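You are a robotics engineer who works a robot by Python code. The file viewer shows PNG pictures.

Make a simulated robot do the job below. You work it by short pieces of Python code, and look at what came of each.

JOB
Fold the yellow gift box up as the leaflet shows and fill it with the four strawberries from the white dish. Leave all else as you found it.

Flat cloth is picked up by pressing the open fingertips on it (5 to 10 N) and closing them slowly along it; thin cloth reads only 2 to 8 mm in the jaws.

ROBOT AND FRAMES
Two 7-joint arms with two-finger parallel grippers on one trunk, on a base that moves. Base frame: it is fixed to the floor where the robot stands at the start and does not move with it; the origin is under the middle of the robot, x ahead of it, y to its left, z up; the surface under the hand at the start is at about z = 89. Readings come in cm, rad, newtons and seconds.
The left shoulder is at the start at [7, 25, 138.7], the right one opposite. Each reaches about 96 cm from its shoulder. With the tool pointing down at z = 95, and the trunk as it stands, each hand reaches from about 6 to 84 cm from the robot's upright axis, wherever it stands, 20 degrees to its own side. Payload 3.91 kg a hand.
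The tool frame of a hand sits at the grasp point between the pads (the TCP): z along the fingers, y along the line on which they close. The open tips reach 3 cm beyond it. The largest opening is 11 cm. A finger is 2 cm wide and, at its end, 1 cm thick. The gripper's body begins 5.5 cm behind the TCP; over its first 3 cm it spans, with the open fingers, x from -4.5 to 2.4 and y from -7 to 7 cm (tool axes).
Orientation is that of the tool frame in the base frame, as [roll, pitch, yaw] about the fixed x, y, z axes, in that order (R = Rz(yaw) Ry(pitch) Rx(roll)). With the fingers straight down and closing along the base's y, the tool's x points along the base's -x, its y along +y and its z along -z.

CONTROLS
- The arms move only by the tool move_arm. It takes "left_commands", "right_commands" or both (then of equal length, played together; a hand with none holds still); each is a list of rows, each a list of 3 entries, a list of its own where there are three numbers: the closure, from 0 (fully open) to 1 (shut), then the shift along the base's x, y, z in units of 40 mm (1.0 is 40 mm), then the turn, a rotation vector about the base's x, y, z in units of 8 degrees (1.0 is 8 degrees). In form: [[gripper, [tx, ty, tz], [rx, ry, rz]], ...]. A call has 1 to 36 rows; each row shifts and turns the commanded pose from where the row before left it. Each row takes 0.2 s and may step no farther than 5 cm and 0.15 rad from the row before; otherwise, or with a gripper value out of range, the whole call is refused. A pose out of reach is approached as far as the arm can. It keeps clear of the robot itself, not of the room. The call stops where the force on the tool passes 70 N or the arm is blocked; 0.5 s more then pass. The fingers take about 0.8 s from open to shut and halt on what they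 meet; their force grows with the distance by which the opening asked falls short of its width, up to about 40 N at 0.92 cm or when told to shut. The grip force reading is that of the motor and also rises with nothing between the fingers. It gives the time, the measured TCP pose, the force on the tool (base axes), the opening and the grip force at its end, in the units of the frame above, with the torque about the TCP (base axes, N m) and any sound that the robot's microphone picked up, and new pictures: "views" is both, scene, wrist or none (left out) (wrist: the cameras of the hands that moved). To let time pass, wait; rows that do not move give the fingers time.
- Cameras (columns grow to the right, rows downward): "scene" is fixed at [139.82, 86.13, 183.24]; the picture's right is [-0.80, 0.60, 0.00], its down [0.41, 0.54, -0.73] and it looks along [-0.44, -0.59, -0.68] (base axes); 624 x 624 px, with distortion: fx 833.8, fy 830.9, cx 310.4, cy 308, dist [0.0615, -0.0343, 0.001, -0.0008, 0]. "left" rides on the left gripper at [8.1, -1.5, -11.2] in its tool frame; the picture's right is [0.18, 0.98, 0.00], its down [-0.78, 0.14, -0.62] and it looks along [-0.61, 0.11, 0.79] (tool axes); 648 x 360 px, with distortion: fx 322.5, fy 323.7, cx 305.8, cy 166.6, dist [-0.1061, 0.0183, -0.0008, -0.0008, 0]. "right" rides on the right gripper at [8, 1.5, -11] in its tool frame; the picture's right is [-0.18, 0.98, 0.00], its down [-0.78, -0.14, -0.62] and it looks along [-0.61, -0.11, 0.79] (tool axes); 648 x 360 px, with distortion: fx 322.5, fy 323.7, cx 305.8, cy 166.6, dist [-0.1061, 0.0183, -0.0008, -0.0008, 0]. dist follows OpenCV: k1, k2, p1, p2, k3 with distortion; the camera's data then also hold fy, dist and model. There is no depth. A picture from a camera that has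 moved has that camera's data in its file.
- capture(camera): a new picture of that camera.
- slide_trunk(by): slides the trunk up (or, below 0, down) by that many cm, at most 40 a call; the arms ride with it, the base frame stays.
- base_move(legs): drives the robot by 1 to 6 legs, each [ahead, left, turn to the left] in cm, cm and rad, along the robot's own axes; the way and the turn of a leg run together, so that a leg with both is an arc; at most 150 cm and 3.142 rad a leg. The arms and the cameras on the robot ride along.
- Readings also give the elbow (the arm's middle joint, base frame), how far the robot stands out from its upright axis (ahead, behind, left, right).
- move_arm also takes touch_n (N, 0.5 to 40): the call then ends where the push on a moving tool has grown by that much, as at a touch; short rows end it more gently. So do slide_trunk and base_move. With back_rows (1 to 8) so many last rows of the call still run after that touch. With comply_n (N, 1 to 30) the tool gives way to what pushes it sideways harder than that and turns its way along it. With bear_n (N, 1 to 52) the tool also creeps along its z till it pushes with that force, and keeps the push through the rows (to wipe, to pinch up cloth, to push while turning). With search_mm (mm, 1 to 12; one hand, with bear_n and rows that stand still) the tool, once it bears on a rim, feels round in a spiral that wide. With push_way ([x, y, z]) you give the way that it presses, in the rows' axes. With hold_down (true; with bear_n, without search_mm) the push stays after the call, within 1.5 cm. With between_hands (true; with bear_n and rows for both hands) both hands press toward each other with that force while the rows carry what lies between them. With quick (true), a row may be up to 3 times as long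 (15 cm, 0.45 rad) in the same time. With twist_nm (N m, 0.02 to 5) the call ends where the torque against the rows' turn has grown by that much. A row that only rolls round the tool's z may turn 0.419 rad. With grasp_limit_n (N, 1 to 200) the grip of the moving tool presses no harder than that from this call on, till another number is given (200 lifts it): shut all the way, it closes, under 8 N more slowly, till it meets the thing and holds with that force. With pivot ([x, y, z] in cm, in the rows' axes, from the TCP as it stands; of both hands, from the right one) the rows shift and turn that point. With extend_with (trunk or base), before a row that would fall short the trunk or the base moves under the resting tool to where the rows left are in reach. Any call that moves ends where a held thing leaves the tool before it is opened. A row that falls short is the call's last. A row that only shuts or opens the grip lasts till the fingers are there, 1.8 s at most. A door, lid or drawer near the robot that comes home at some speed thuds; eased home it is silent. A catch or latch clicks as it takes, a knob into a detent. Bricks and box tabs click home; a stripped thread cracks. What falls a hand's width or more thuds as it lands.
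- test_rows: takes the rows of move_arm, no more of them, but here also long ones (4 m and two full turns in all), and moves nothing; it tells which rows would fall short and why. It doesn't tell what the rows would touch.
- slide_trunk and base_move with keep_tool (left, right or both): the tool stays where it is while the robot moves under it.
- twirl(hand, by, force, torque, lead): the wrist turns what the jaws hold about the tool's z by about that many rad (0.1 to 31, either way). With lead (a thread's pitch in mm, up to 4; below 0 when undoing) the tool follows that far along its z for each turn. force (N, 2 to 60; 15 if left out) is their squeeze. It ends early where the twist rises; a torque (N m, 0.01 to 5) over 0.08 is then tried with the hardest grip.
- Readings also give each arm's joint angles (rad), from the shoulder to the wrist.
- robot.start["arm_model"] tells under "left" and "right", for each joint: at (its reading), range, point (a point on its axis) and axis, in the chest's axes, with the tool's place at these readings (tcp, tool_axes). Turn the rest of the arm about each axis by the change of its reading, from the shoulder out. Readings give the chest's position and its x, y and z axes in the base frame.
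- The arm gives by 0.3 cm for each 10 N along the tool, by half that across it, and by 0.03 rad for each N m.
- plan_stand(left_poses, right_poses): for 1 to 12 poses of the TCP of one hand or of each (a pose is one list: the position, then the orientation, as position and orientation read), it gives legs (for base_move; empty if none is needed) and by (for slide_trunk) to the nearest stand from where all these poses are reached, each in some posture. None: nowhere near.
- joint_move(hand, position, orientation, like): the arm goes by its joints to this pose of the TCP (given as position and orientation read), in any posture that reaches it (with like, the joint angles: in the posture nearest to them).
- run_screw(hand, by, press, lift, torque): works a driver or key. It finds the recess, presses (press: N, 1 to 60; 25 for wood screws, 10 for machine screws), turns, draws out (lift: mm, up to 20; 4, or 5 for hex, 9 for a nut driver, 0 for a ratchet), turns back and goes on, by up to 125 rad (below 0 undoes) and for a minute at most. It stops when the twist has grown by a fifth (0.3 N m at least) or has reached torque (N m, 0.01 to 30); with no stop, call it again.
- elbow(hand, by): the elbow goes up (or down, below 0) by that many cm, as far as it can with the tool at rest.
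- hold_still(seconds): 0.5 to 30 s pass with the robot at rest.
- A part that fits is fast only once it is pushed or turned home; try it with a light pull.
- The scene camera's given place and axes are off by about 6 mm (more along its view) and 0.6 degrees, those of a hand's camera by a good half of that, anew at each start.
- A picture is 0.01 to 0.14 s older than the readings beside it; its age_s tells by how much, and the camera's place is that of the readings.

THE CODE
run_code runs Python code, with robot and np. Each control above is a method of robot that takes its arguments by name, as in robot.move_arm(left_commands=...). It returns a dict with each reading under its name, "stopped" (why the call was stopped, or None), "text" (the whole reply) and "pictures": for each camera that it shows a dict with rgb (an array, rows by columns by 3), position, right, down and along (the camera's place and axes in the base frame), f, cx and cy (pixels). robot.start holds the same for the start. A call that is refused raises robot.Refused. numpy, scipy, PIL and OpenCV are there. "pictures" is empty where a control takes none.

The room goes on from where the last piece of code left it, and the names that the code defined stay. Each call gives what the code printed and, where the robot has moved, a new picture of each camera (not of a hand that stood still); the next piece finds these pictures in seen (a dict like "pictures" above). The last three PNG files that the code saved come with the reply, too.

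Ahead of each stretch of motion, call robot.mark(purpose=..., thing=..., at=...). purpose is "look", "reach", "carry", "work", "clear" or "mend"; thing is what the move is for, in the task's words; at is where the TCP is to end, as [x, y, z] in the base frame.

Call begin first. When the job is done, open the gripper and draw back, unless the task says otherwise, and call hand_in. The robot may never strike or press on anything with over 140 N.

Request:
begin()

```text
The code runs in /workdir/runs/start0.
time: 0.0
left_position: [49.31, 21.29, 105.65]
left_orientation: [-3.141, -0.002, -3.141]
left_contact_force: [0.0, -0.1, 0.0]
left_wrist_torque: [0.01, -0.03, 0.0]
left_finger_gap: 11.01
left_grasp_force: 0.0
left_joint angles: [0.644, 0.689, -0.805, 2.026, 0.974, -1.892, 0.962]
left_elbow: [27.33, 49.41, 114.09]
right_position: [60.15, -15.65, 104.07]
right_orientation: [3.141, -0.002, 3.141]
right_contact_force: [-0.4, -0.8, 0.5]
right_wrist_torque: [0.04, 0.01, 0.04]
right_finger_gap: 11.0
right_grasp_force: 0.1
right_joint angles: [0.651, 0.284, -0.583, 1.628, 0.611, -2.009, 0.644]
right_elbow: [31.92, -35.28, 108.84]
trunk travel left (down, up): [-82.2, 11.8]
robot x, y, heading: [-0.26, -0.18, -0.004]
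stands out: [66.0, 29.0, 57.8, 43.1]
chest position: [0.53, 0.12, 138.67]
chest axes: [[1.0, 0.0, -0.0037], [0.0, 1.0, -0.0005], [0.0037, 0.0005, 1.0]]
at 0 s; pictures: scene, right, left
```

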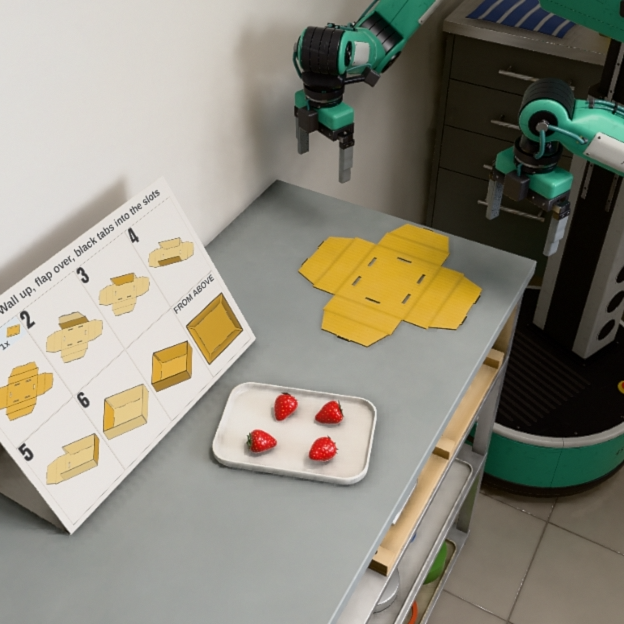

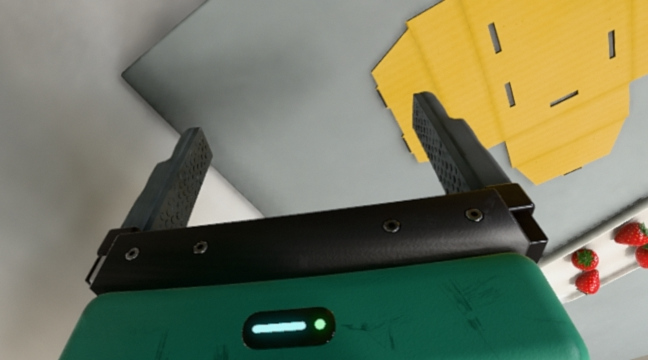

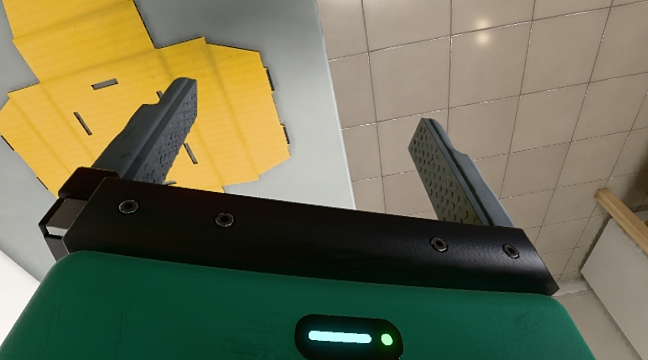

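```python
from PIL import Image
import cv2
P=robot.start['pictures']
for k,v in P.items():
    print(k,{a:(b if a!='rgb' else b.shape) for a,b in v.items()})
print(robot.start.keys())
print(robot.start['arm_model'])
def crop(pic,box,s,name):
    im=Image.fromarray(pic['rgb'] if isinstance(pic,dict) else pic).crop(box)
    im=im.resize((int(im.width*s),int(im.height*s)),Image.LANCZOS); im.save(name); return im
crop(P['scene'],(0,165,270,540),4,'a.png')
crop(P['scene'],(280,205,500,365),6,'b.png')
```

```text
scene {'position': array([139.82,  86.13, 183.24]), 'right': array([-0.7977,  0.6031,  0.    ]), 'down': array([ 0.4095,  0.5416, -0.7341]), 'along': array([-0.4427, -0.5855, -0.6791]), 'f': 833.8, 'cx': 310.4, 'cy': 308.0, 'fy': 830.9, 'dist': array([ 0.0615, -0.0343,  0.001 , -0.0008,  0.    ]), 'model': 'radial', 'age_s': 0.094, 'rgb': (624, 624, 3)}
right {'position': array([ 52.21, -13.99, 114.97]), 'right': array([ 0.177 ,  0.9842, -0.0021]), 'down': array([ 0.7763, -0.1383,  0.615 ]), 'along': array([ 0.605 , -0.1104, -0.7886]), 'f': 322.5, 'cx': 305.8, 'cy': 166.6, 'fy': 323.7, 'dist': array([-0.1061,  0.0183, -0.0008, -0.0008,  0.    ]), 'model': 'radial', 'age_s': 0.089, 'rgb': (360, 648, 3)}
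left {'position': array([ 41.2 ,  19.75, 116.83]), 'right': array([-0.1773,  0.9841, -0.    ]), 'down': array([0.7766, 0.1399, 0.6142]), 'along': array([ 0.6046,  0.1089, -0.7891]), 'f': 322.5, 'cx': 305.8, 'cy': 166.6, 'fy': 323.7, 'dist': array([-0.1061,  0.0183, -0.0008, -0.0008,  0.    ]), 'model': 'radial', 'age_s': 0.104, 'rgb': (360, 648, 3)}
dict_keys(['stopped', 'text', 'time', 'left_position', 'left_orientation', 'left_contact_force', 'left_wrist_torque', 'left_finger_gap', 'left_grasp_force', 'left_joint angles', 'left_elbow', 'right_position', 'right_orientation', 'right_contact_force', 'right_wrist_torque', 'right_finger_gap', 'right_grasp_force', 'right_joint angles', 'right_elbow', 'trunk travel left (down, up)', 'robot x, y, heading', 'stands out', 'chest position', 'chest axes', 'pictures', 'arm_model'])
{'left': {'at': [0.64403, 0.68993, -0.8039, 2.02598, 0.9732, -1.89124, 0.9622], 'range': [[-1.15192, 2.96706], [-0.40143, 2.56563], [-2.56563, 2.56563], [0.03491, 2.51327], [-2.86234, 2.86234], [-2.00713, 2.00713], [-3.00197, 3.00197]], 'point': [[6.49, 17.37, 0.07], [6.49, 24.93, 0.07], [12.08, 32.58, -7.31], [26.77, 49.3, -24.42], [34.74, 40.73, -21.71], [48.34, 21.14, -13.72], [48.38, 21.14, -19.22]], 'axis': [[0.0, -1.0, -0.0005], [0.7975, -0.0003, 0.6034], [-0.4653, -0.6368, 0.6148], [-0.3078, -0.5348, -0.7869], [-0.5409, 0.7788, -0.3177], [-0.8203, -0.5719, -0.0054], [-0.0061, -0.0007, 1.0]], 'slides': [False, False, False, False, False, False, False], 'tcp': [48.46, 21.15, -32.72], 'tool_axes': [[-1.0, -0.0003, -0.0061], [-0.0003, 1.0, 0.0007], [0.0061, 0.0007, -1.0]]}, 'right': {'at': [0.65048, 0.28484, -0.58259, 1.62787, 0.61017, -2.00835, 0.64333], 'range': [[-1.15192, 2.96706], [-0.40143, 2.56563], [-2.56563, 2.56563], [0.03491, 2.51327], [-2.86234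, 2.86234], [-2.00713, 2.00713], [-3.00197, 3.00197]], 'point': [[6.49, -17.51, 0.05], [6.49, -25.07, 0.05], [13.5, -28.43, -9.09], [31.37, -35.24, -29.65], [41.17, -29.31, -26.05], [59.34, -15.65, -15.27], [59.37, -15.64, -20.77]], 'axis': [[0.0, -1.0, -0.0005], [-0.7935, 0.0003, -0.6085], [0.584, -0.2807, -0.7617], [0.2938, -0.8016, 0.5207], [0.7222, 0.543, 0.4285], [0.5996, -0.8003, 0.0035], [0.0063, 0.0003, -1.0]], 'slides': [False, False, False, False, False, False, False], 'tcp': [59.46, -15.64, -34.27], 'tool_axes': [[-1.0, 0.0003, -0.0063], [0.0003, 1.0, 0.0003], [0.0063, 0.0003, -1.0]]}}
at 0 s; pictures: a.png, b.png
```

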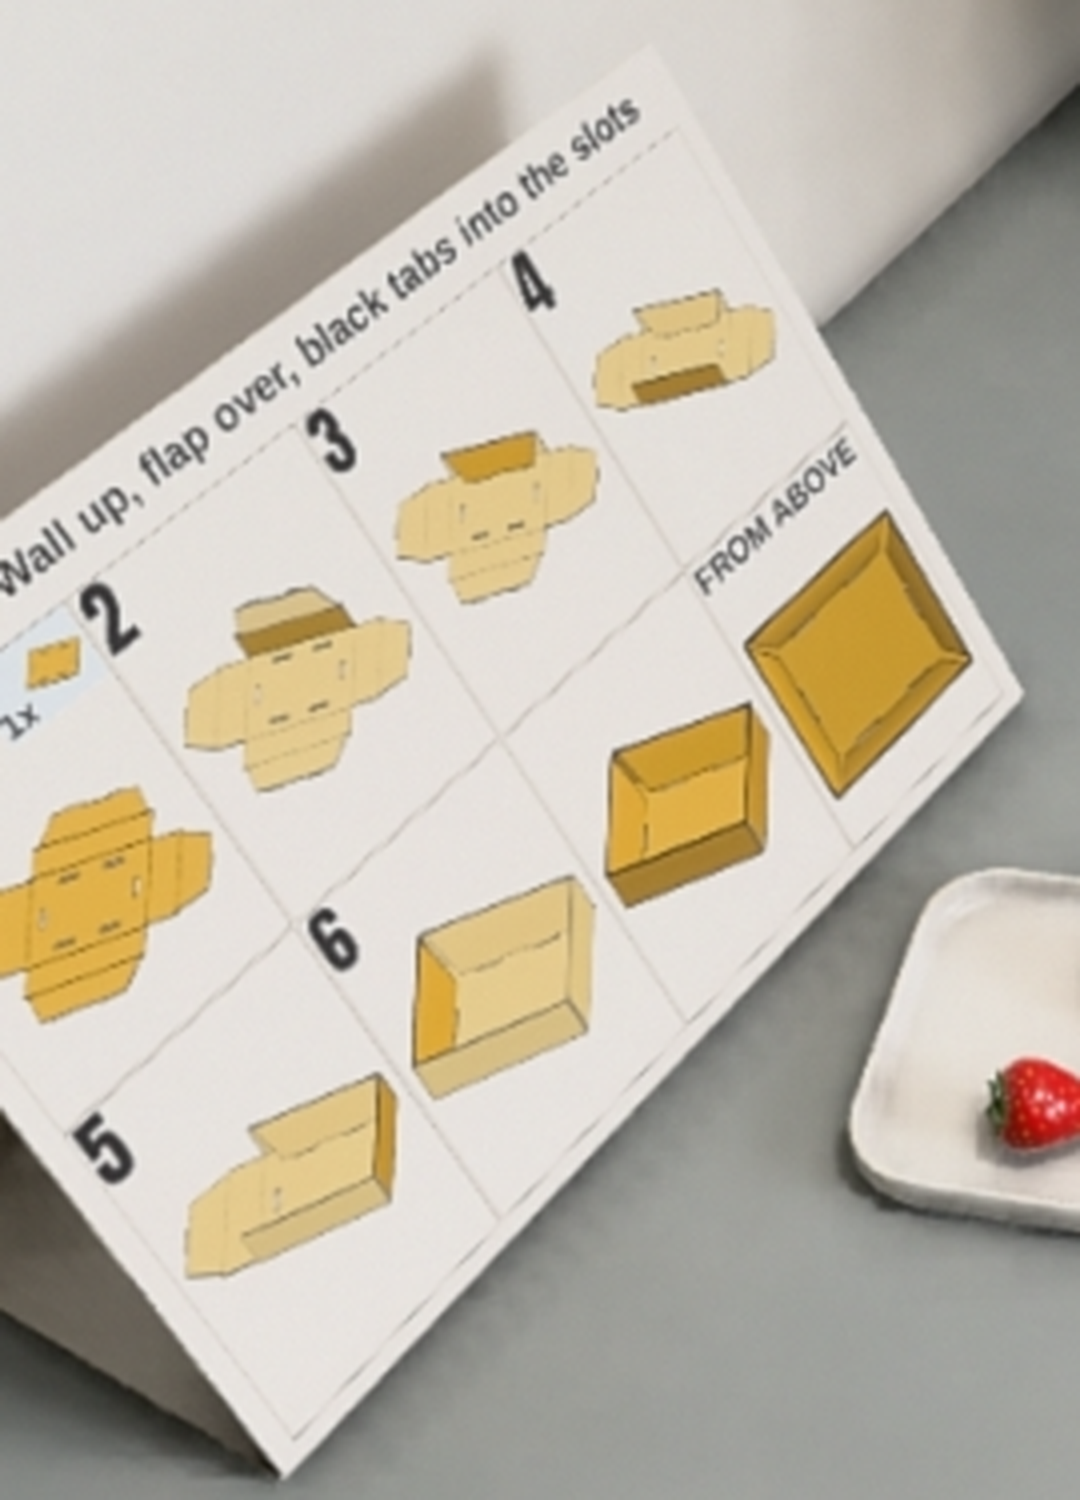

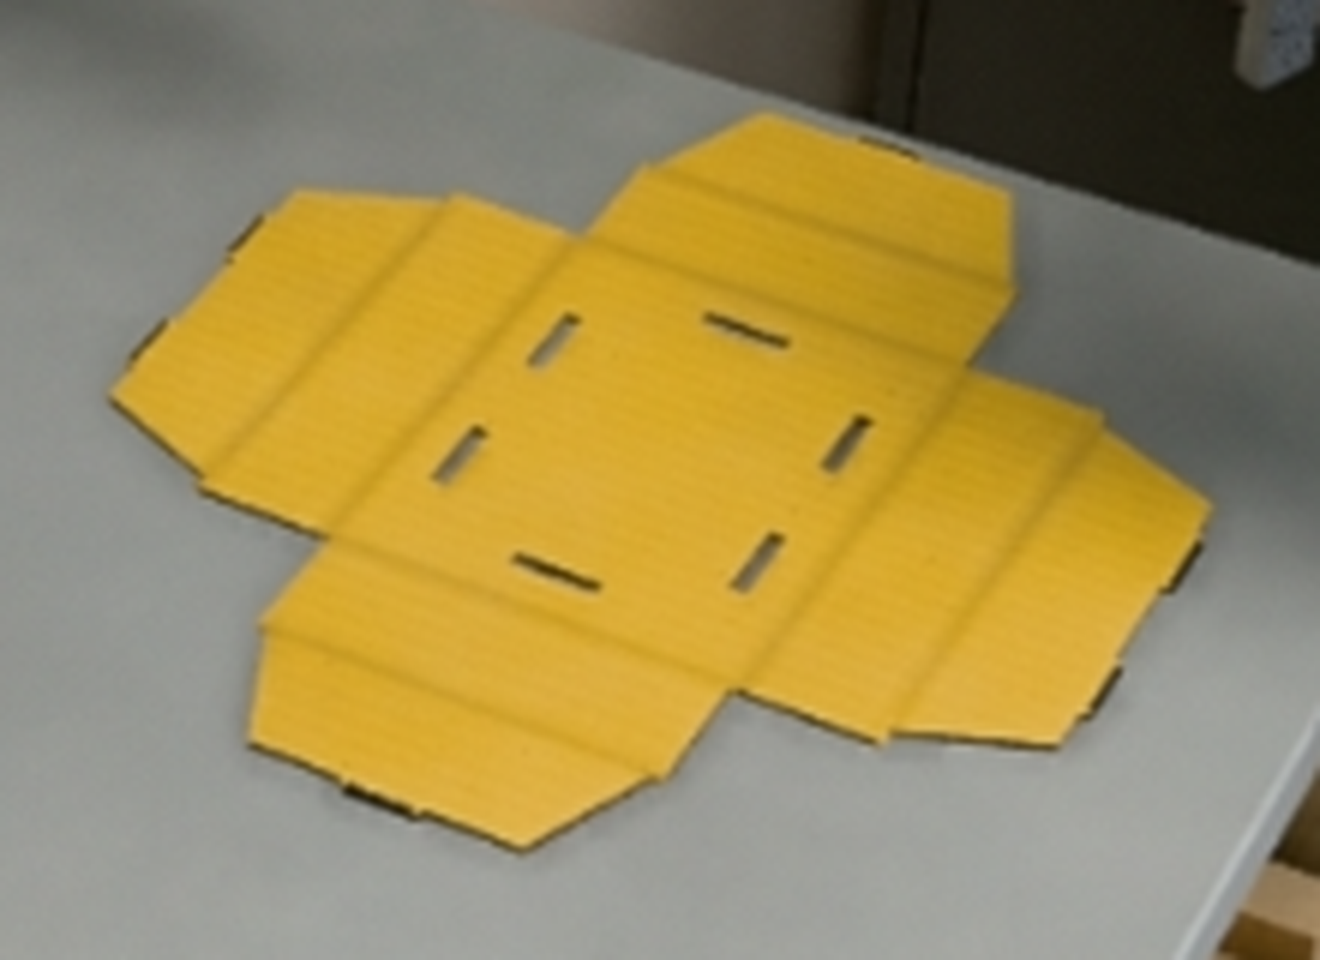

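```python
def K(p): return np.array([[p['f'],0,p['cx']],[0,p['fy'],p['cy']],[0,0,1.]])
def RC(p): return np.array([p['right'],p['down'],p['along']],float)
def proj(p,X):
    X=np.asarray(X,float); sh=X.shape[:-1]; X=X.reshape(-1,3)
    c=(X-np.array(p['position']))@RC(p).T
    x=c[:,0]/c[:,2]; y=c[:,1]/c[:,2]
    k1,k2,p1,p2,k3=p['dist']; r2=x*x+y*y
    rad=1+k1*r2+k2*r2**2+k3*r2**3
    xd=x*rad+2*p1*x*y+p2*(r2+2*x*x); yd=y*rad+p1*(r2+2*y*y)+2*p2*x*y
    uv=np.stack([p['f']*xd+p['cx'],p['fy']*yd+p['cy']],-1)
    uv[c[:,2]<=0.1]=-1e4
    return uv.reshape(sh+(2,))
def ray(p,uv):
    u=cv2.undistortPointsIter(np.array(uv,float).reshape(-1,1,2),K(p),np.array(p['dist'],float),None,None,(3,100,1e-9)).reshape(-1,2)
    d=np.c_[u,np.ones(len(u))]@RC(p)
    return d/np.linalg.norm(d,axis=1,keepdims=True)
def onz(p,uv,z):
    d=ray(p,uv); o=np.array(p['position'],float)
    return o+d*((z-o[2])/d[:,2])[:,None]
def tri(obs):
    A=np.zeros((3,3)); b=np.zeros(3)
    for p,uv in obs:
        d=ray(p,uv)[0]; M=np.eye(3)-np.outer(d,d); A+=M; b+=M@np.array(p['position'])
    X=np.linalg.solve(A,b)
    return X,[np.round(proj(p,X)-np.array(uv),1) for p,uv in obs]
def avgcap(cam,n=6):
    ps=[robot.capture(camera=cam)['pictures'][cam] for i in range(n)]
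    p=dict(ps[-1]); p['rgb']=np.mean([q['rgb'].astype(float) for q in ps],0).round().astype(np.uint8); return p
def ortho(p,x0,x1,y0,y1,z,s=20,grid=True):
    # picture: up = +x, left=+y
    xs=np.arange(x1,x0,-1/s); ys=np.arange(y1,y0,-1/s)
    X,Y=np.meshgrid(xs,ys,indexing='ij')
    uv=proj(p,np.stack([X,Y,np.full_like(X,z)],-1)).astype(np.float32)
    im=cv2.remap(p['rgb'],uv[...,0],uv[...,1],cv2.INTER_CUBIC)
    if grid:
        for x in range(int(np.ceil(x0/5))*5,int(x1)+1,5):
            r=int((x1-x)*s); cv2.putText(im,str(x),(2,r-2),0,0.45,(0,0,255),1)
            for y in range(int(np.ceil(y0/5))*5,int(y1)+1,5):
                c=int((y1-y)*s); cv2.drawMarker(im,(c,r),(0,0,255),0,8,1)
        for y in range(int(np.ceil(y0/5))*5,int(y1)+1,5):
            c=int((y1-y)*s); cv2.putText(im,str(y),(c+2,12),0,0.45,(0,0,255),1)
    return im
S0=avgcap('scene');L0=avgcap('left');R0=avgcap('right')
Image.fromarray(ortho(S0,35,105,-30,35,89,16)).save('a.png')
crop(L0,(0,0,324,220),4,'b.png')
crop(R0,(350,0,648,220),4,'c.png')
```

```text
at 0 s; pictures: a.png, b.png, c.png
```

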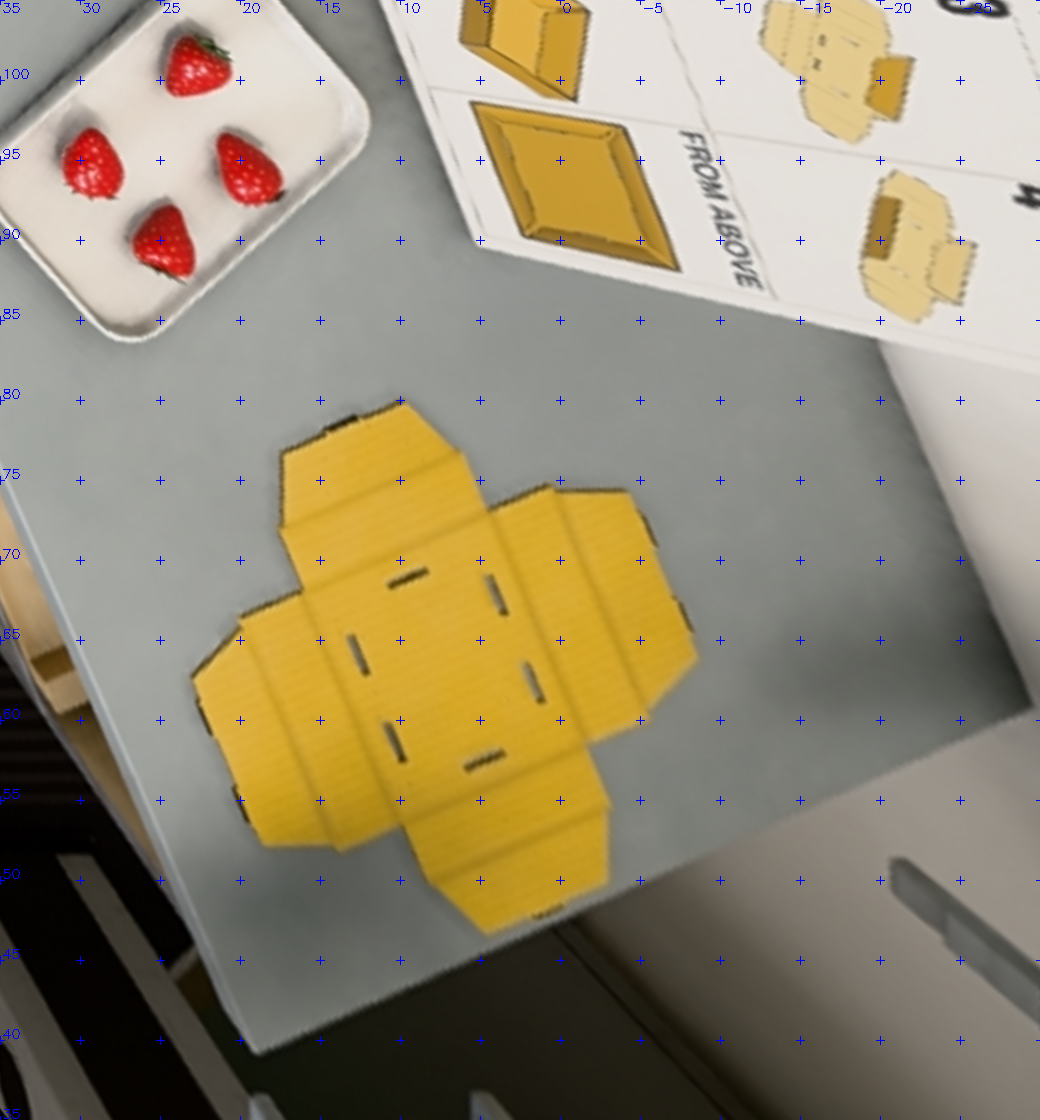

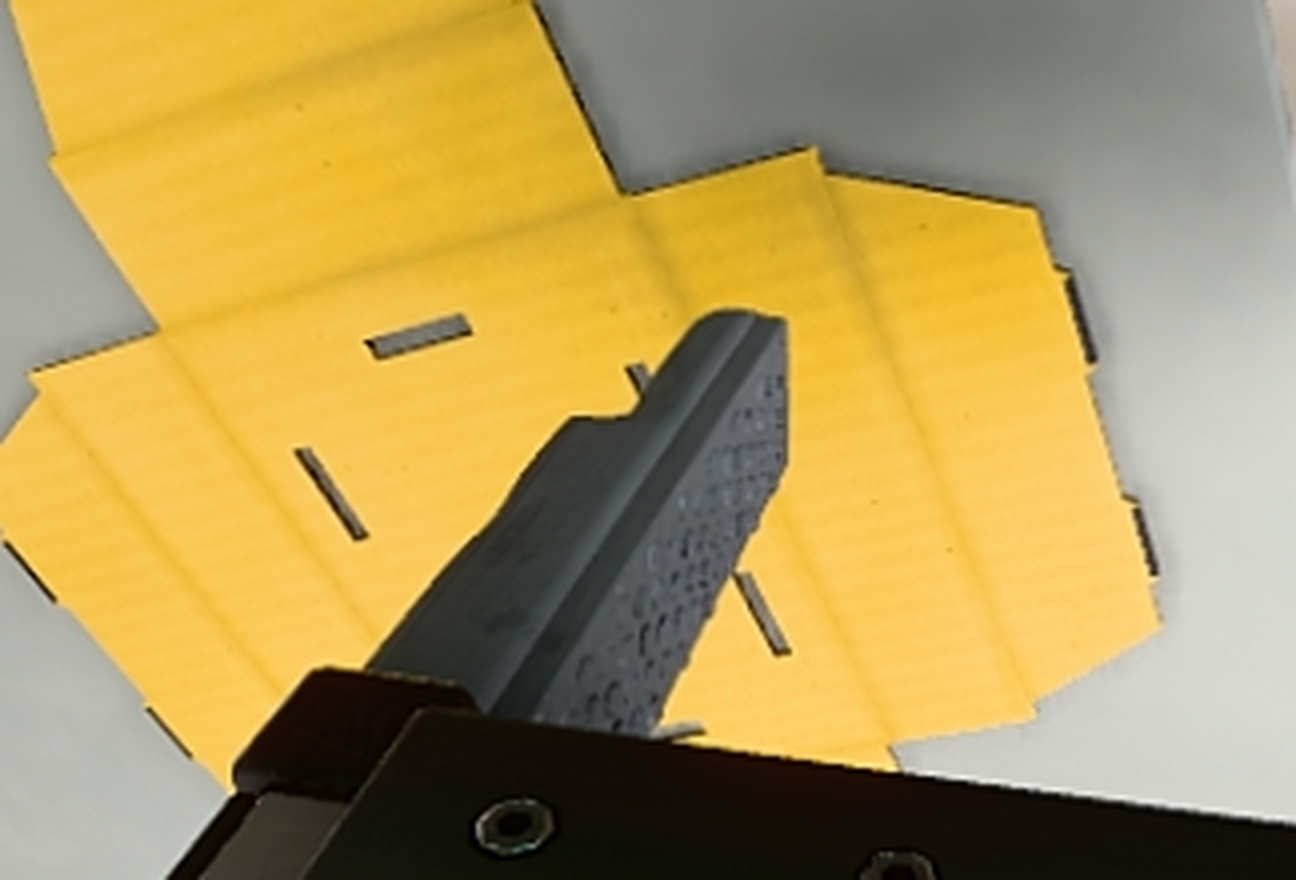

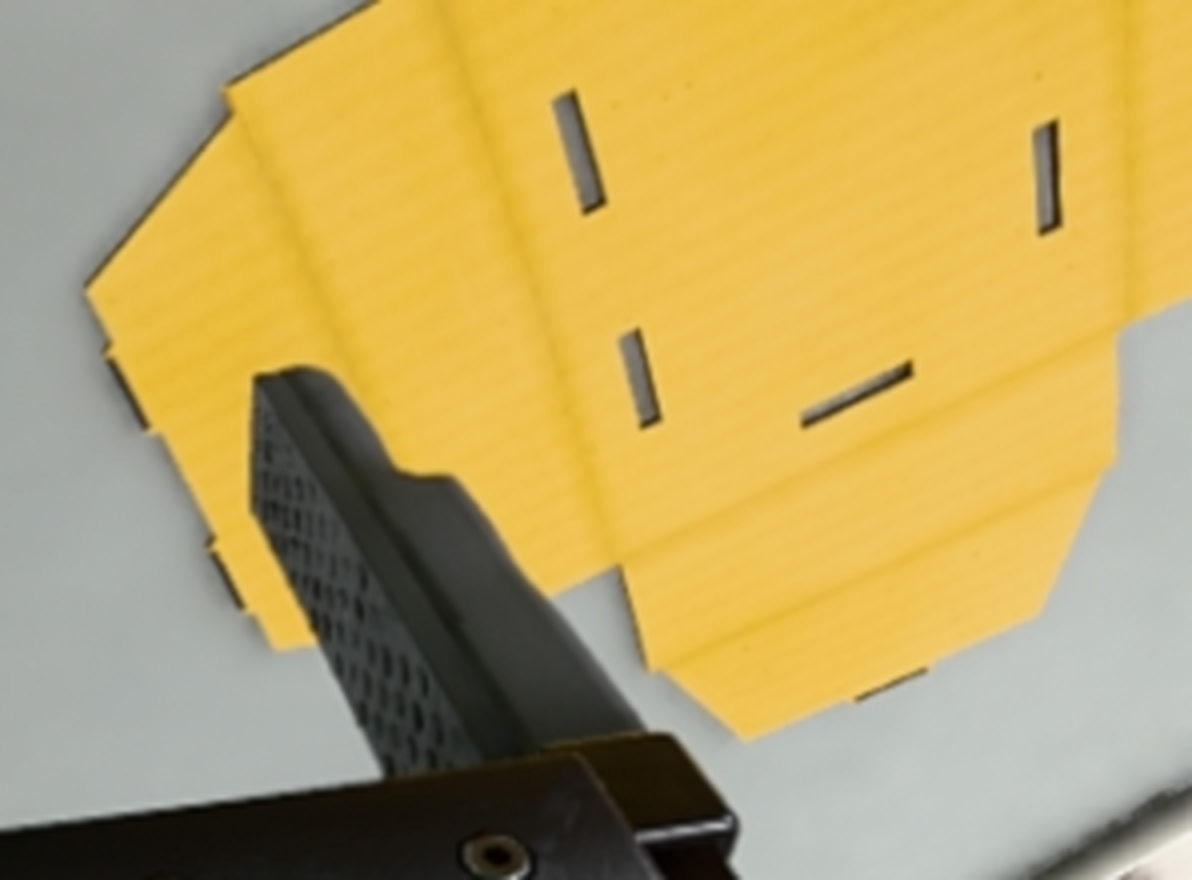

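```python
def s_(u,v): return (S0,(280+(u+.5)/6-.5,205+(v+.5)/6-.5))
def l_(u,v): return (L0,((u+.5)/4-.5,(v+.5)/4-.5))
def r_(u,v): return (R0,(350+(u+.5)/4-.5,(v+.5)/4-.5))
pts={
'slot near':[s_(747,330),l_(419,336)],
'slot R near':[s_(554,341),l_(331,493),r_(579,151)],
'slot R far':[s_(459,456),r_(640,379)],
'slot far':[s_(557,572),r_(857,394)],
'slot L far':[s_(757,563),l_(762,613),r_(1047,177)],
'c nearR':[s_(582,236),l_(158,331)],
'c nearL':[s_(968,364),l_(625,197)],
'c farL':[s_(732,688),l_(890,745),r_(1119,331)],
'c farR':[s_(330,537),r_(619,565)],
'Lwall near':[s_(1103,412),l_(817,149)],
'Lflap near':[s_(1213,506),l_(1035,210)],
'Lflap far':[s_(1059,745),l_(1162,626)],
'Lwall far':[s_(884,741),l_(1034,718)],
'Rwall near':[s_(455,193),l_(28,374),r_(225,91)],
'Rflap near':[s_(297,190),r_(86,290)],
'Rflap far':[s_(110,396),r_(275,651)],
'Fwall R':[s_(259,627),r_(648,671)],
'Fflap R':[s_(250,739),r_(748,741)],
'Fflap L':[s_(523,848),r_(1038,614)],
'Fwall L':[s_(667,778),r_(1116,461)],
'Nwall R':[s_(644,165),l_(49,160)],
}
for k,o in pts.items():
    X,e=tri(o); print(k,X.round(2),e)
# leaflet rectified
src=np.float32([[163,177],[256,338],[71,534]])
a=cv2.resize(S0['rgb'],None,fx=1,fy=1)
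# homography from inner grid
q=np.float32([[677/4,165+128/4],[1003/4,165+692/4],[295/4,165+1440/4],[82/4,165+590/4]])
d=np.float32([[1560,100],[1560,1000],[40,1000],[420,100]])
H=cv2.getPerspectiveTransform(q,d)
Image.fromarray(cv2.warpPerspective(S0['rgb'],H,(1600,1050),flags=cv2.INTER_CUBIC)).save('a.png')
```

```text
slot near [56.39  3.14 88.02] [array([-2. , -2.6]), array([ 6.5, -1.6])]
slot R near [6.158e+01 8.000e-02 8.830e+01] [array([-2.8, -3.2]), array([7.6, 1.6]), array([-0.2, -5.6])]
slot R far [67.47  2.92 88.04] [array([-2.5, -0.1]), array([ 3.6, -3.6])]
slot far [68.61  8.6  88.16] [array([-2.8,  0.1]), array([ 4.2, -3.7])]
slot L far [63.59 11.32 88.17] [array([-3.3, -1.8]), array([4.7, 1.1]), array([ 0.9, -4.9])]
c nearR [57.19 -3.54 88.03] [array([-2. , -3.5]), array([ 8.6, -1.7])]
c nearL [52.26  8.39 87.89] [array([-1.9, -1.7]), array([ 5.2, -1.4])]
c farL [67.74 14.84 88.2 ] [array([-3.7, -1.3]), array([3.5, 0.4]), array([ 2.1, -4.3])]
c farR [72.71  3.4  88.12] [array([-3. , -0.4]), array([ 3.8, -3.7])]
Lwall near [50.62 12.55 87.78] [array([-1.3, -0.8]), array([ 3.1, -1. ])]
Lflap near [51.17 17.49 87.82] [array([-1.5, -0.7]), array([ 3.1, -1.1])]
Lflap far [61.89 22.06 88.08] [array([-1.9, -0.9]), array([ 3. , -1.1])]
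Lwall far [65.63 19.   88.19] [array([-2.4, -1.6]), array([ 3.9, -1.5])]
Rwall near [59.25 -7.36 88.34] [array([-2.5, -3.7]), array([10. ,  2.6]), array([-0.6, -6.9])]
Rflap near [ 63.33 -10.    87.98] [array([-2.3, -0.5]), array([ 3.3, -4.2])]
Rflap far [73.9  -5.56 88.11] [array([-2.8, -1. ]), array([ 3.5, -3.9])]
Fwall R [76.58  5.05 88.02] [array([-3.1, -0.5]), array([ 3.7, -3.6])]
Fflap R [79.68  8.65 88.23] [array([-3.2, -0.5]), array([ 3.7, -3.3])]
Fflap L [76.49 16.45 88.21] [array([-3.3,  0. ]), array([ 4.2, -3.2])]
Fwall L [71.67 16.77 88.16] [array([-3.1,  0.3]), array([ 4.7, -3.5])]
Nwall R [53.2  -5.19 87.89] [array([-1.8, -3.4]), array([ 9.2, -1.1])]
at 0 s; pictures: a.png
```

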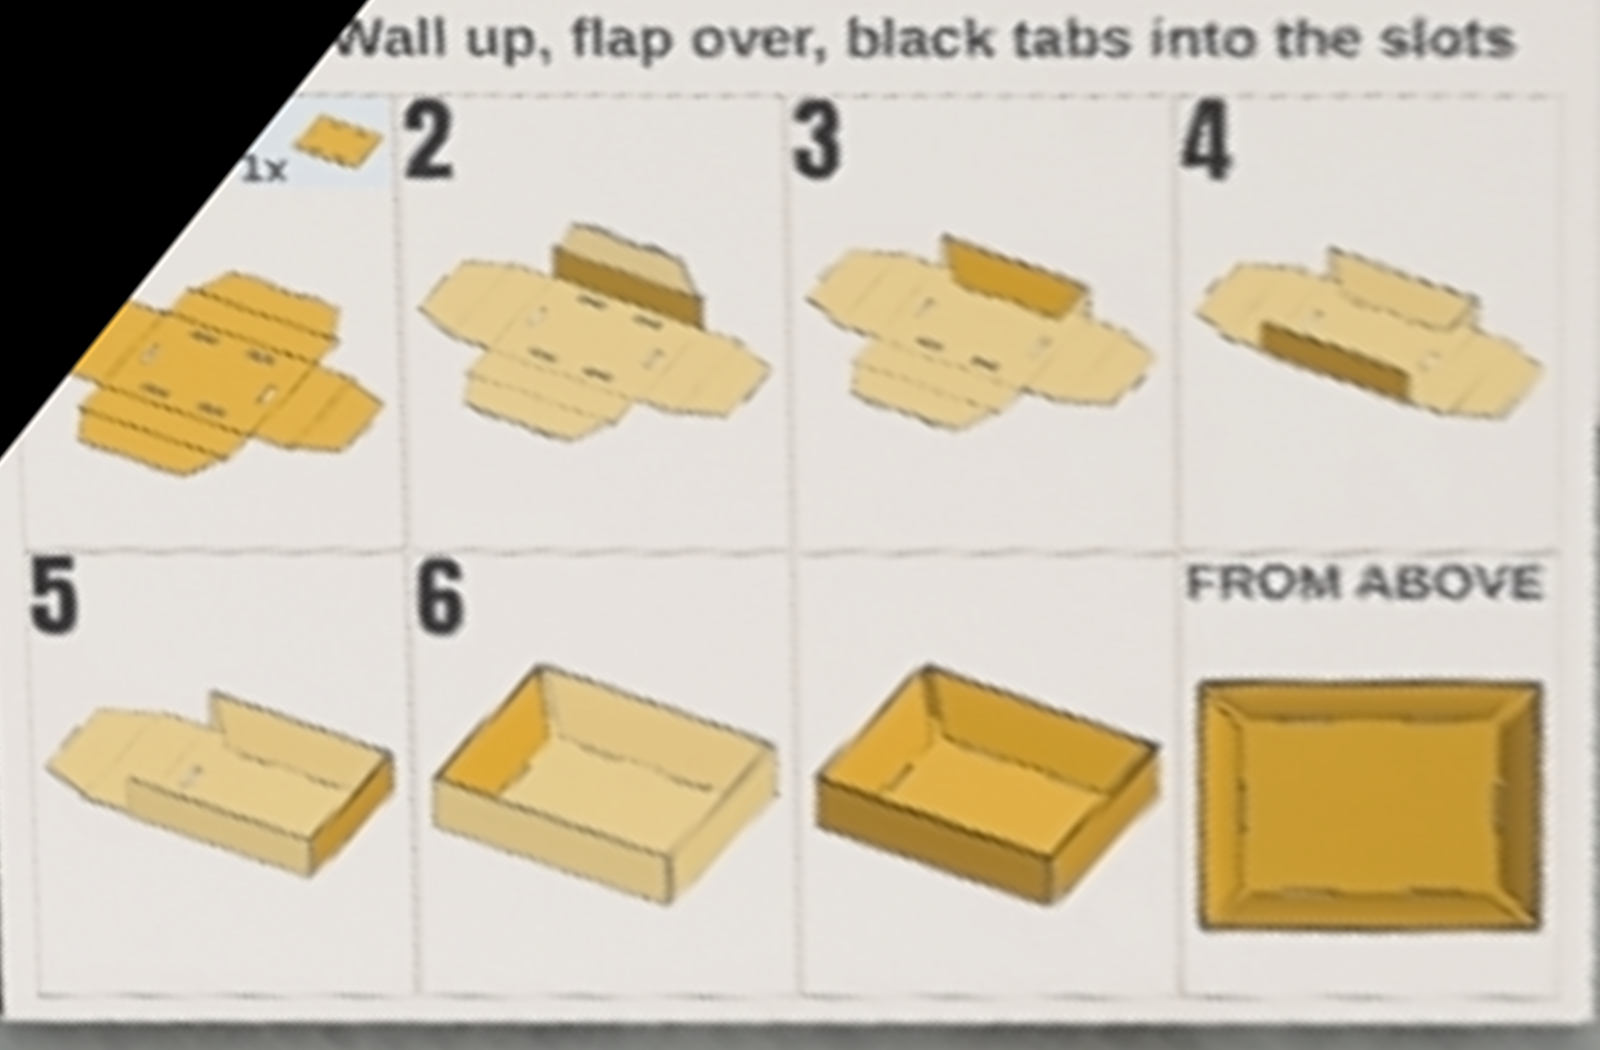

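```python
from scipy.spatial.transform import Rotation as Rot
def Rof(rpy): return Rot.from_euler('xyz',rpy).as_matrix()
st=robot.start
def boxedges(x0,x1,y0,y1,z0,z1):
    c=np.array([[x,y,z] for x in(x0,x1) for y in(y0,y1) for z in(z0,z1)],float)
    return [(c[i],c[j]) for i in range(8) for j in range(i+1,8) if bin(i^j).count('1')==1]
def overlay(p,box,s,segs,name,col=(255,0,0)):
    im=np.array(Image.fromarray(p['rgb']).crop(box).resize((int((box[2]-box[0])*s),int((box[3]-box[1])*s)),Image.BICUBIC))
    for a,b in segs:
        uv=proj(p,np.linspace(a,b,8))
        if (np.abs(uv)>2000).any(): continue
        uv=(uv-np.array(box[:2])+.5)*s-.5
        cv2.polylines(im,[np.round(uv*16).astype(np.int32)],False,col,1,cv2.LINE_AA,4)
    if name: Image.fromarray(im).save(name)
    return im
def handsegs(st,h):
    R=Rof(st[h+'_orientation']);t=np.array(st[h+'_position']);g=st[h+'_finger_gap']/2
    e=boxedges(-1,1,g,g+1,-5.5,3)+boxedges(-1,1,-g-1,-g,-5.5,3)+boxedges(-4.5,2.4,-7,7,-8.5,-5.5)+boxedges(7.5,8.5,-.5,.5,-11.5,-10.5)
    return [(R@a+t,R@b+t) for a,b in e]
g=lambda p:dict(p,rgb=(255*(p['rgb']/255.)**0.6).astype(np.uint8))
a=overlay(g(S0),(270,0,420,195),5,handsegs(st,'right'),None);b=overlay(g(S0),(474,70,624,265),5,handsegs(st,'left'),None)
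Image.fromarray(np.hstack([a,b])).save('a.png')
a=overlay(g(L0),(0,40,648,300),2.4,handsegs(st,'left'),None);b=overlay(g(R0),(0,40,648,300),2.4,handsegs(st,'right'),None)
Image.fromarray(np.vstack([a,b])).save('b.png')
```

```text
at 0 s; pictures: a.png, b.png
```

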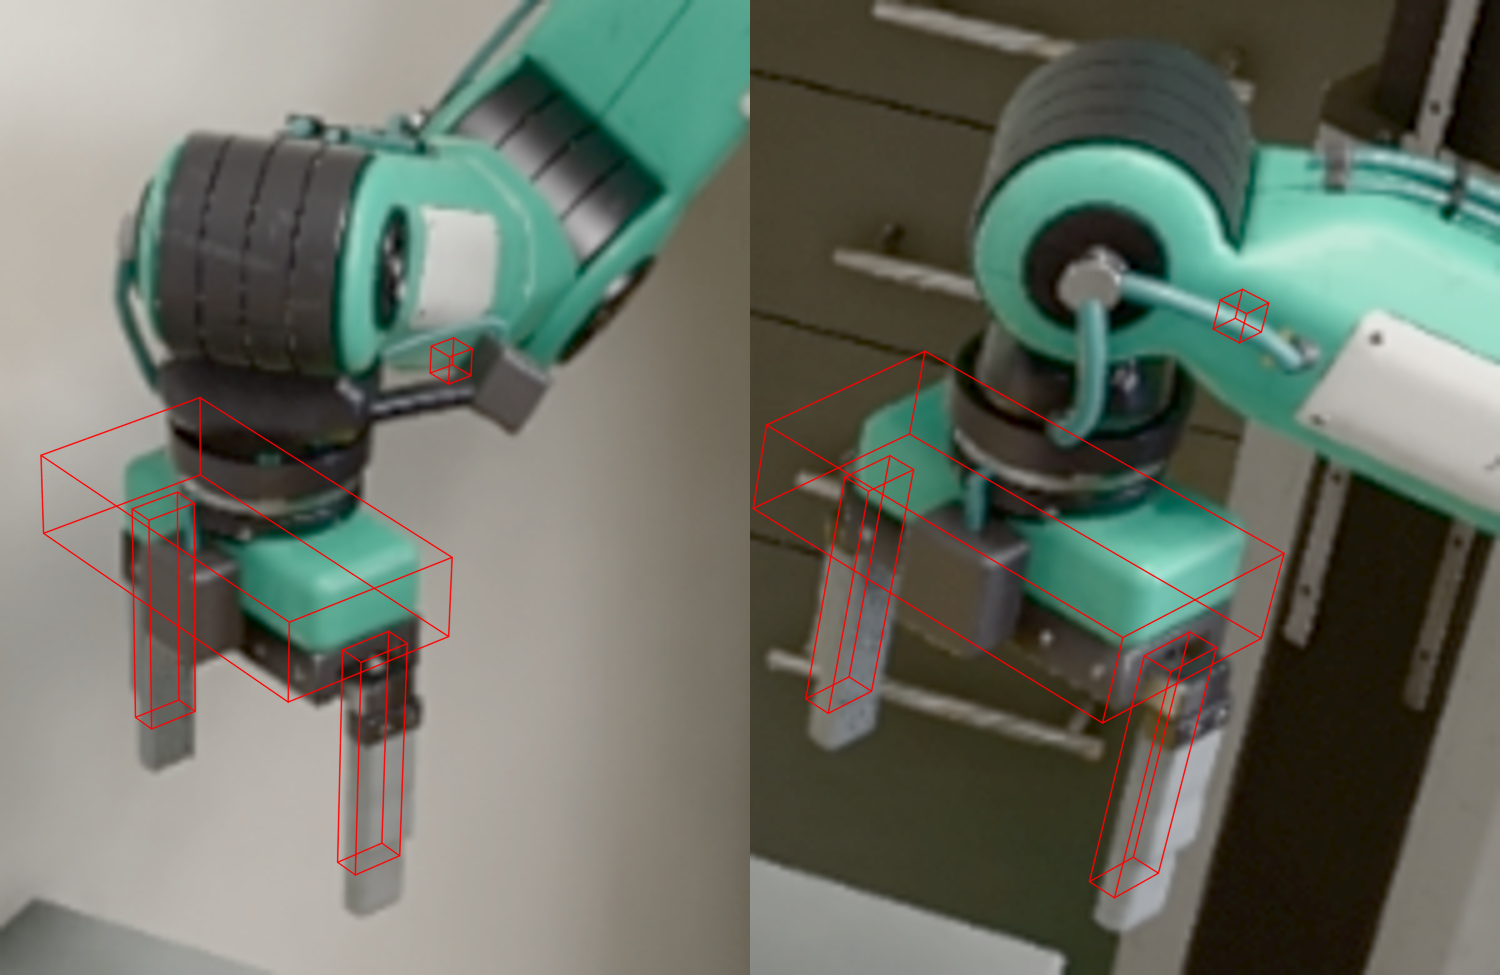

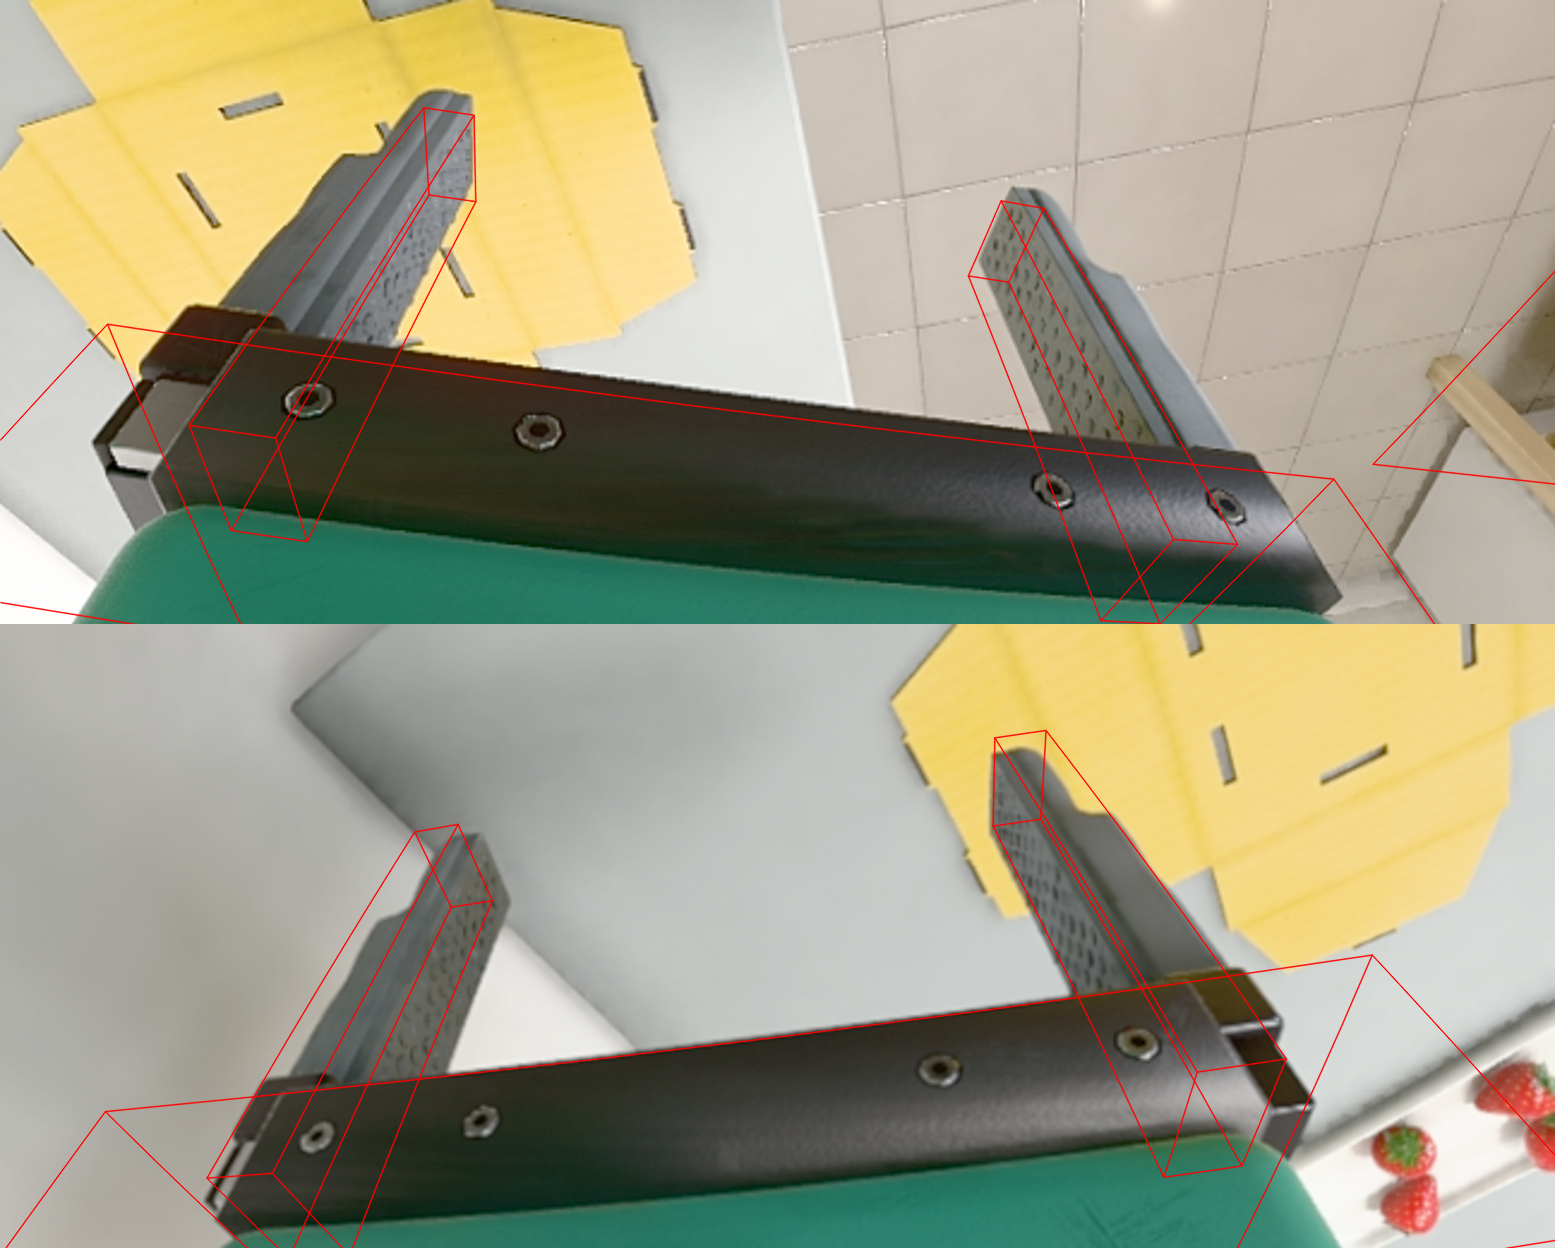

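```python
from scipy.optimize import least_squares
def corr(p,c):
    q=dict(p); M=RC(p); u,_,vt=np.linalg.svd(M); M=u@vt
    q['position']=np.array(p['position'])+np.array(c[:3])@M
    M2=Rot.from_rotvec(c[3:]).as_matrix()@M
    q['right'],q['down'],q['along']=M2; return q
def toolpt(st,h,x): return Rof(st[h+'_orientation'])@np.array(x,float)+np.array(st[h+'_position'])
w=lambda u,v:((u+.5)/2.4-.5,40+(v+.5)/2.4-.5)
fobs=[('left','left',(1,-5.5,3),w(471,96)),('left','left',(-1,-5.5,3),w(471,183)),('left','left',(1,5.5,3),w(1013,187)),('left','left',(-1,5.5,3),w(979,261)),
('right','right',(1,5.5,3),w(993,130)),('right','right',(-1,5.5,3),w(991,208)),('right','right',(1,-5.5,3),w(480,209)),('right','right',(-1,-5.5,3),w(510,279)),
('scene','right',(-1,-5.5,3),(270+155.5/5-.5,772.5/5-.5)),('scene','right',(-1,6.3,3),(270+361.5/5-.5,917.5/5-.5)),
('scene','left',(-1,-5.5,3),(474+82.5/5-.5,70+750.5/5-.5)),('scene','left',(-1,6.3,3),(474+370.5/5-.5,70+932.5/5-.5))]
cams={'scene':S0,'left':L0,'right':R0}
def model(m):
    cx,cy,yaw,z,A,B,H,L,ins,sl,su=m[:11]; dz=m[11:]
    d={'slot near':(-A+sl,0,0),'slot far':(A-sl,0,0),'slot R near':(-su,-B+sl,0),'slot R far':(su,-B+sl,0),'slot L far':(su,B-sl,0),
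    'c nearR':(-A,-B,0),'c nearL':(-A,B,0),'c farL':(A,B,0),'c farR':(A,-B,0),
    'Lwall near':(-A,B+H,dz[0]),'Lwall far':(A,B+H,dz[0]),'Lflap near':(-A+ins,B+H+L,dz[1]),'Lflap far':(A-ins,B+H+L,dz[1]),
    'Rwall near':(-A,-B-H,dz[0]),'Rflap near':(-A+ins,-B-H-L,dz[1]),'Rflap far':(A-ins,-B-H-L,dz[1]),
    'Fwall R':(A+H,-B,dz[0]),'Fwall L':(A+H,B,dz[0]),'Fflap R':(A+H+L,-B+ins,dz[1]),'Fflap L':(A+H+L,B-ins,dz[1]),'Nwall R':(-A-H,-B,dz[0])}
    R=Rof([0,0,yaw]); return {k:R@np.array(v)+[cx,cy,z] for k,v in d.items()}
def res(x):
    C={k:corr(cams[k],x[6*i:6*i+6]) for i,k in enumerate(cams)}
    M=model(x[18:]); r=[]
    for k,o in pts.items():
        for p,uv in o:
            n=[a for a in cams if cams[a] is p][0]
            r+=list((proj(C[n],M[k])-uv)/0.6)
    for c,h,X,uv in fobs: r+=list((proj(C[c],toolpt(st,h,X))-uv)/0.8)
    r+=list(x[:6]/[.6,.6,1,.01,.01,.01])+list(x[6:12]/[.3,.3,.4,.006,.006,.006])+list(x[12:18]/[.3,.3,.4,.006,.006,.006])
    return np.array(r)
x0=np.r_[np.zeros(18),62.5,5.8,.39,88.1,8.3,6.3,4.3,4.6,2.5,1.7,3,0,0]
so=least_squares(res,x0); sd=np.sqrt(np.diag(np.linalg.inv(so.jac.T@so.jac)))
np.set_printoptions(suppress=True,precision=3,linewidth=150)
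print(so.x[:18].reshape(3,6)); print(so.x[18:]); print(sd[18:]); print(np.sqrt(np.mean(so.fun**2))); print(so.fun.round(1))
CAL={k:so.x[6*i:6*i+6].copy() for i,k in enumerate(cams)}
ims=[ortho(corr(cams[k],CAL[k]),43,83,-13,25,so.x[21],26) for k in cams]
for n,i in zip('abc',ims): Image.fromarray(i).save(n+'.png')
```

```text
[[-0.475 -0.549 -0.586 -0.006 -0.    -0.008]
 [-0.142  0.242  0.479  0.001 -0.002  0.002]
 [-0.353 -0.001 -0.812 -0.004 -0.007 -0.001]]
[62.303  5.655  0.394 89.141  7.958  6.417  4.359  4.248  2.257  1.653  3.012 -0.08   0.006]
[0.055 0.034 0.002 0.073 0.025 0.018 0.026 0.033 0.027 0.025 0.028 0.036 0.044]
0.790838966400163
[ 0.1  0.3 -0.6 -0.8  0.3  0.2  0.8  0.2  0.7  0.5  0.7 -0.2  0.5  0.3 -0.2  0.7  0.   0.4  0.5 -0.1  0.2  1.   0.3  0.5 -0.5  0.1  1.6  1.1 -0.1
  1.1  0.5  0.7  1.2 -0.7 -0.8 -0.6  1.2 -2.6 -0.  -0.9 -1.2 -0.6  0.6  1.3 -2.2 -0.2  0.2 -0.2 -0.1 -1.  -0.1 -0.5 -0.   1.3 -0.8  0.2  0.  -0.3
 -0.2  0.7  1.3 -0.3  0.4 -0.5  0.5  0.2 -0.   0.4  0.4 -0.3 -0.1 -0.3 -1.1 -0.6 -1.1  1.7  0.2  0.5 -0.2 -0.  -0.4 -0.1 -1.1  0.4  0.   1.4  0.5
 -0.  -0.3 -0.4 -1.6 -1.2  0.2 -0.9  1.   0.9  0.  -0.9 -0.3  1.2 -0.7 -1.7 -0.6  1.   0.2 -0.4  0.7  1.1  0.5 -0.4 -0.8 -1.2  0.3 -0.5 -1.2 -1.2
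 -0.8 -0.9 -0.6 -0.6 -0.  -0.8 -0.5  0.8  1.2  0.2 -0.4  0.3 -1.2 -0.  -2.  -0.7 -1.2 -0.2]
at 0 s; pictures: a.png, b.png, c.png
```

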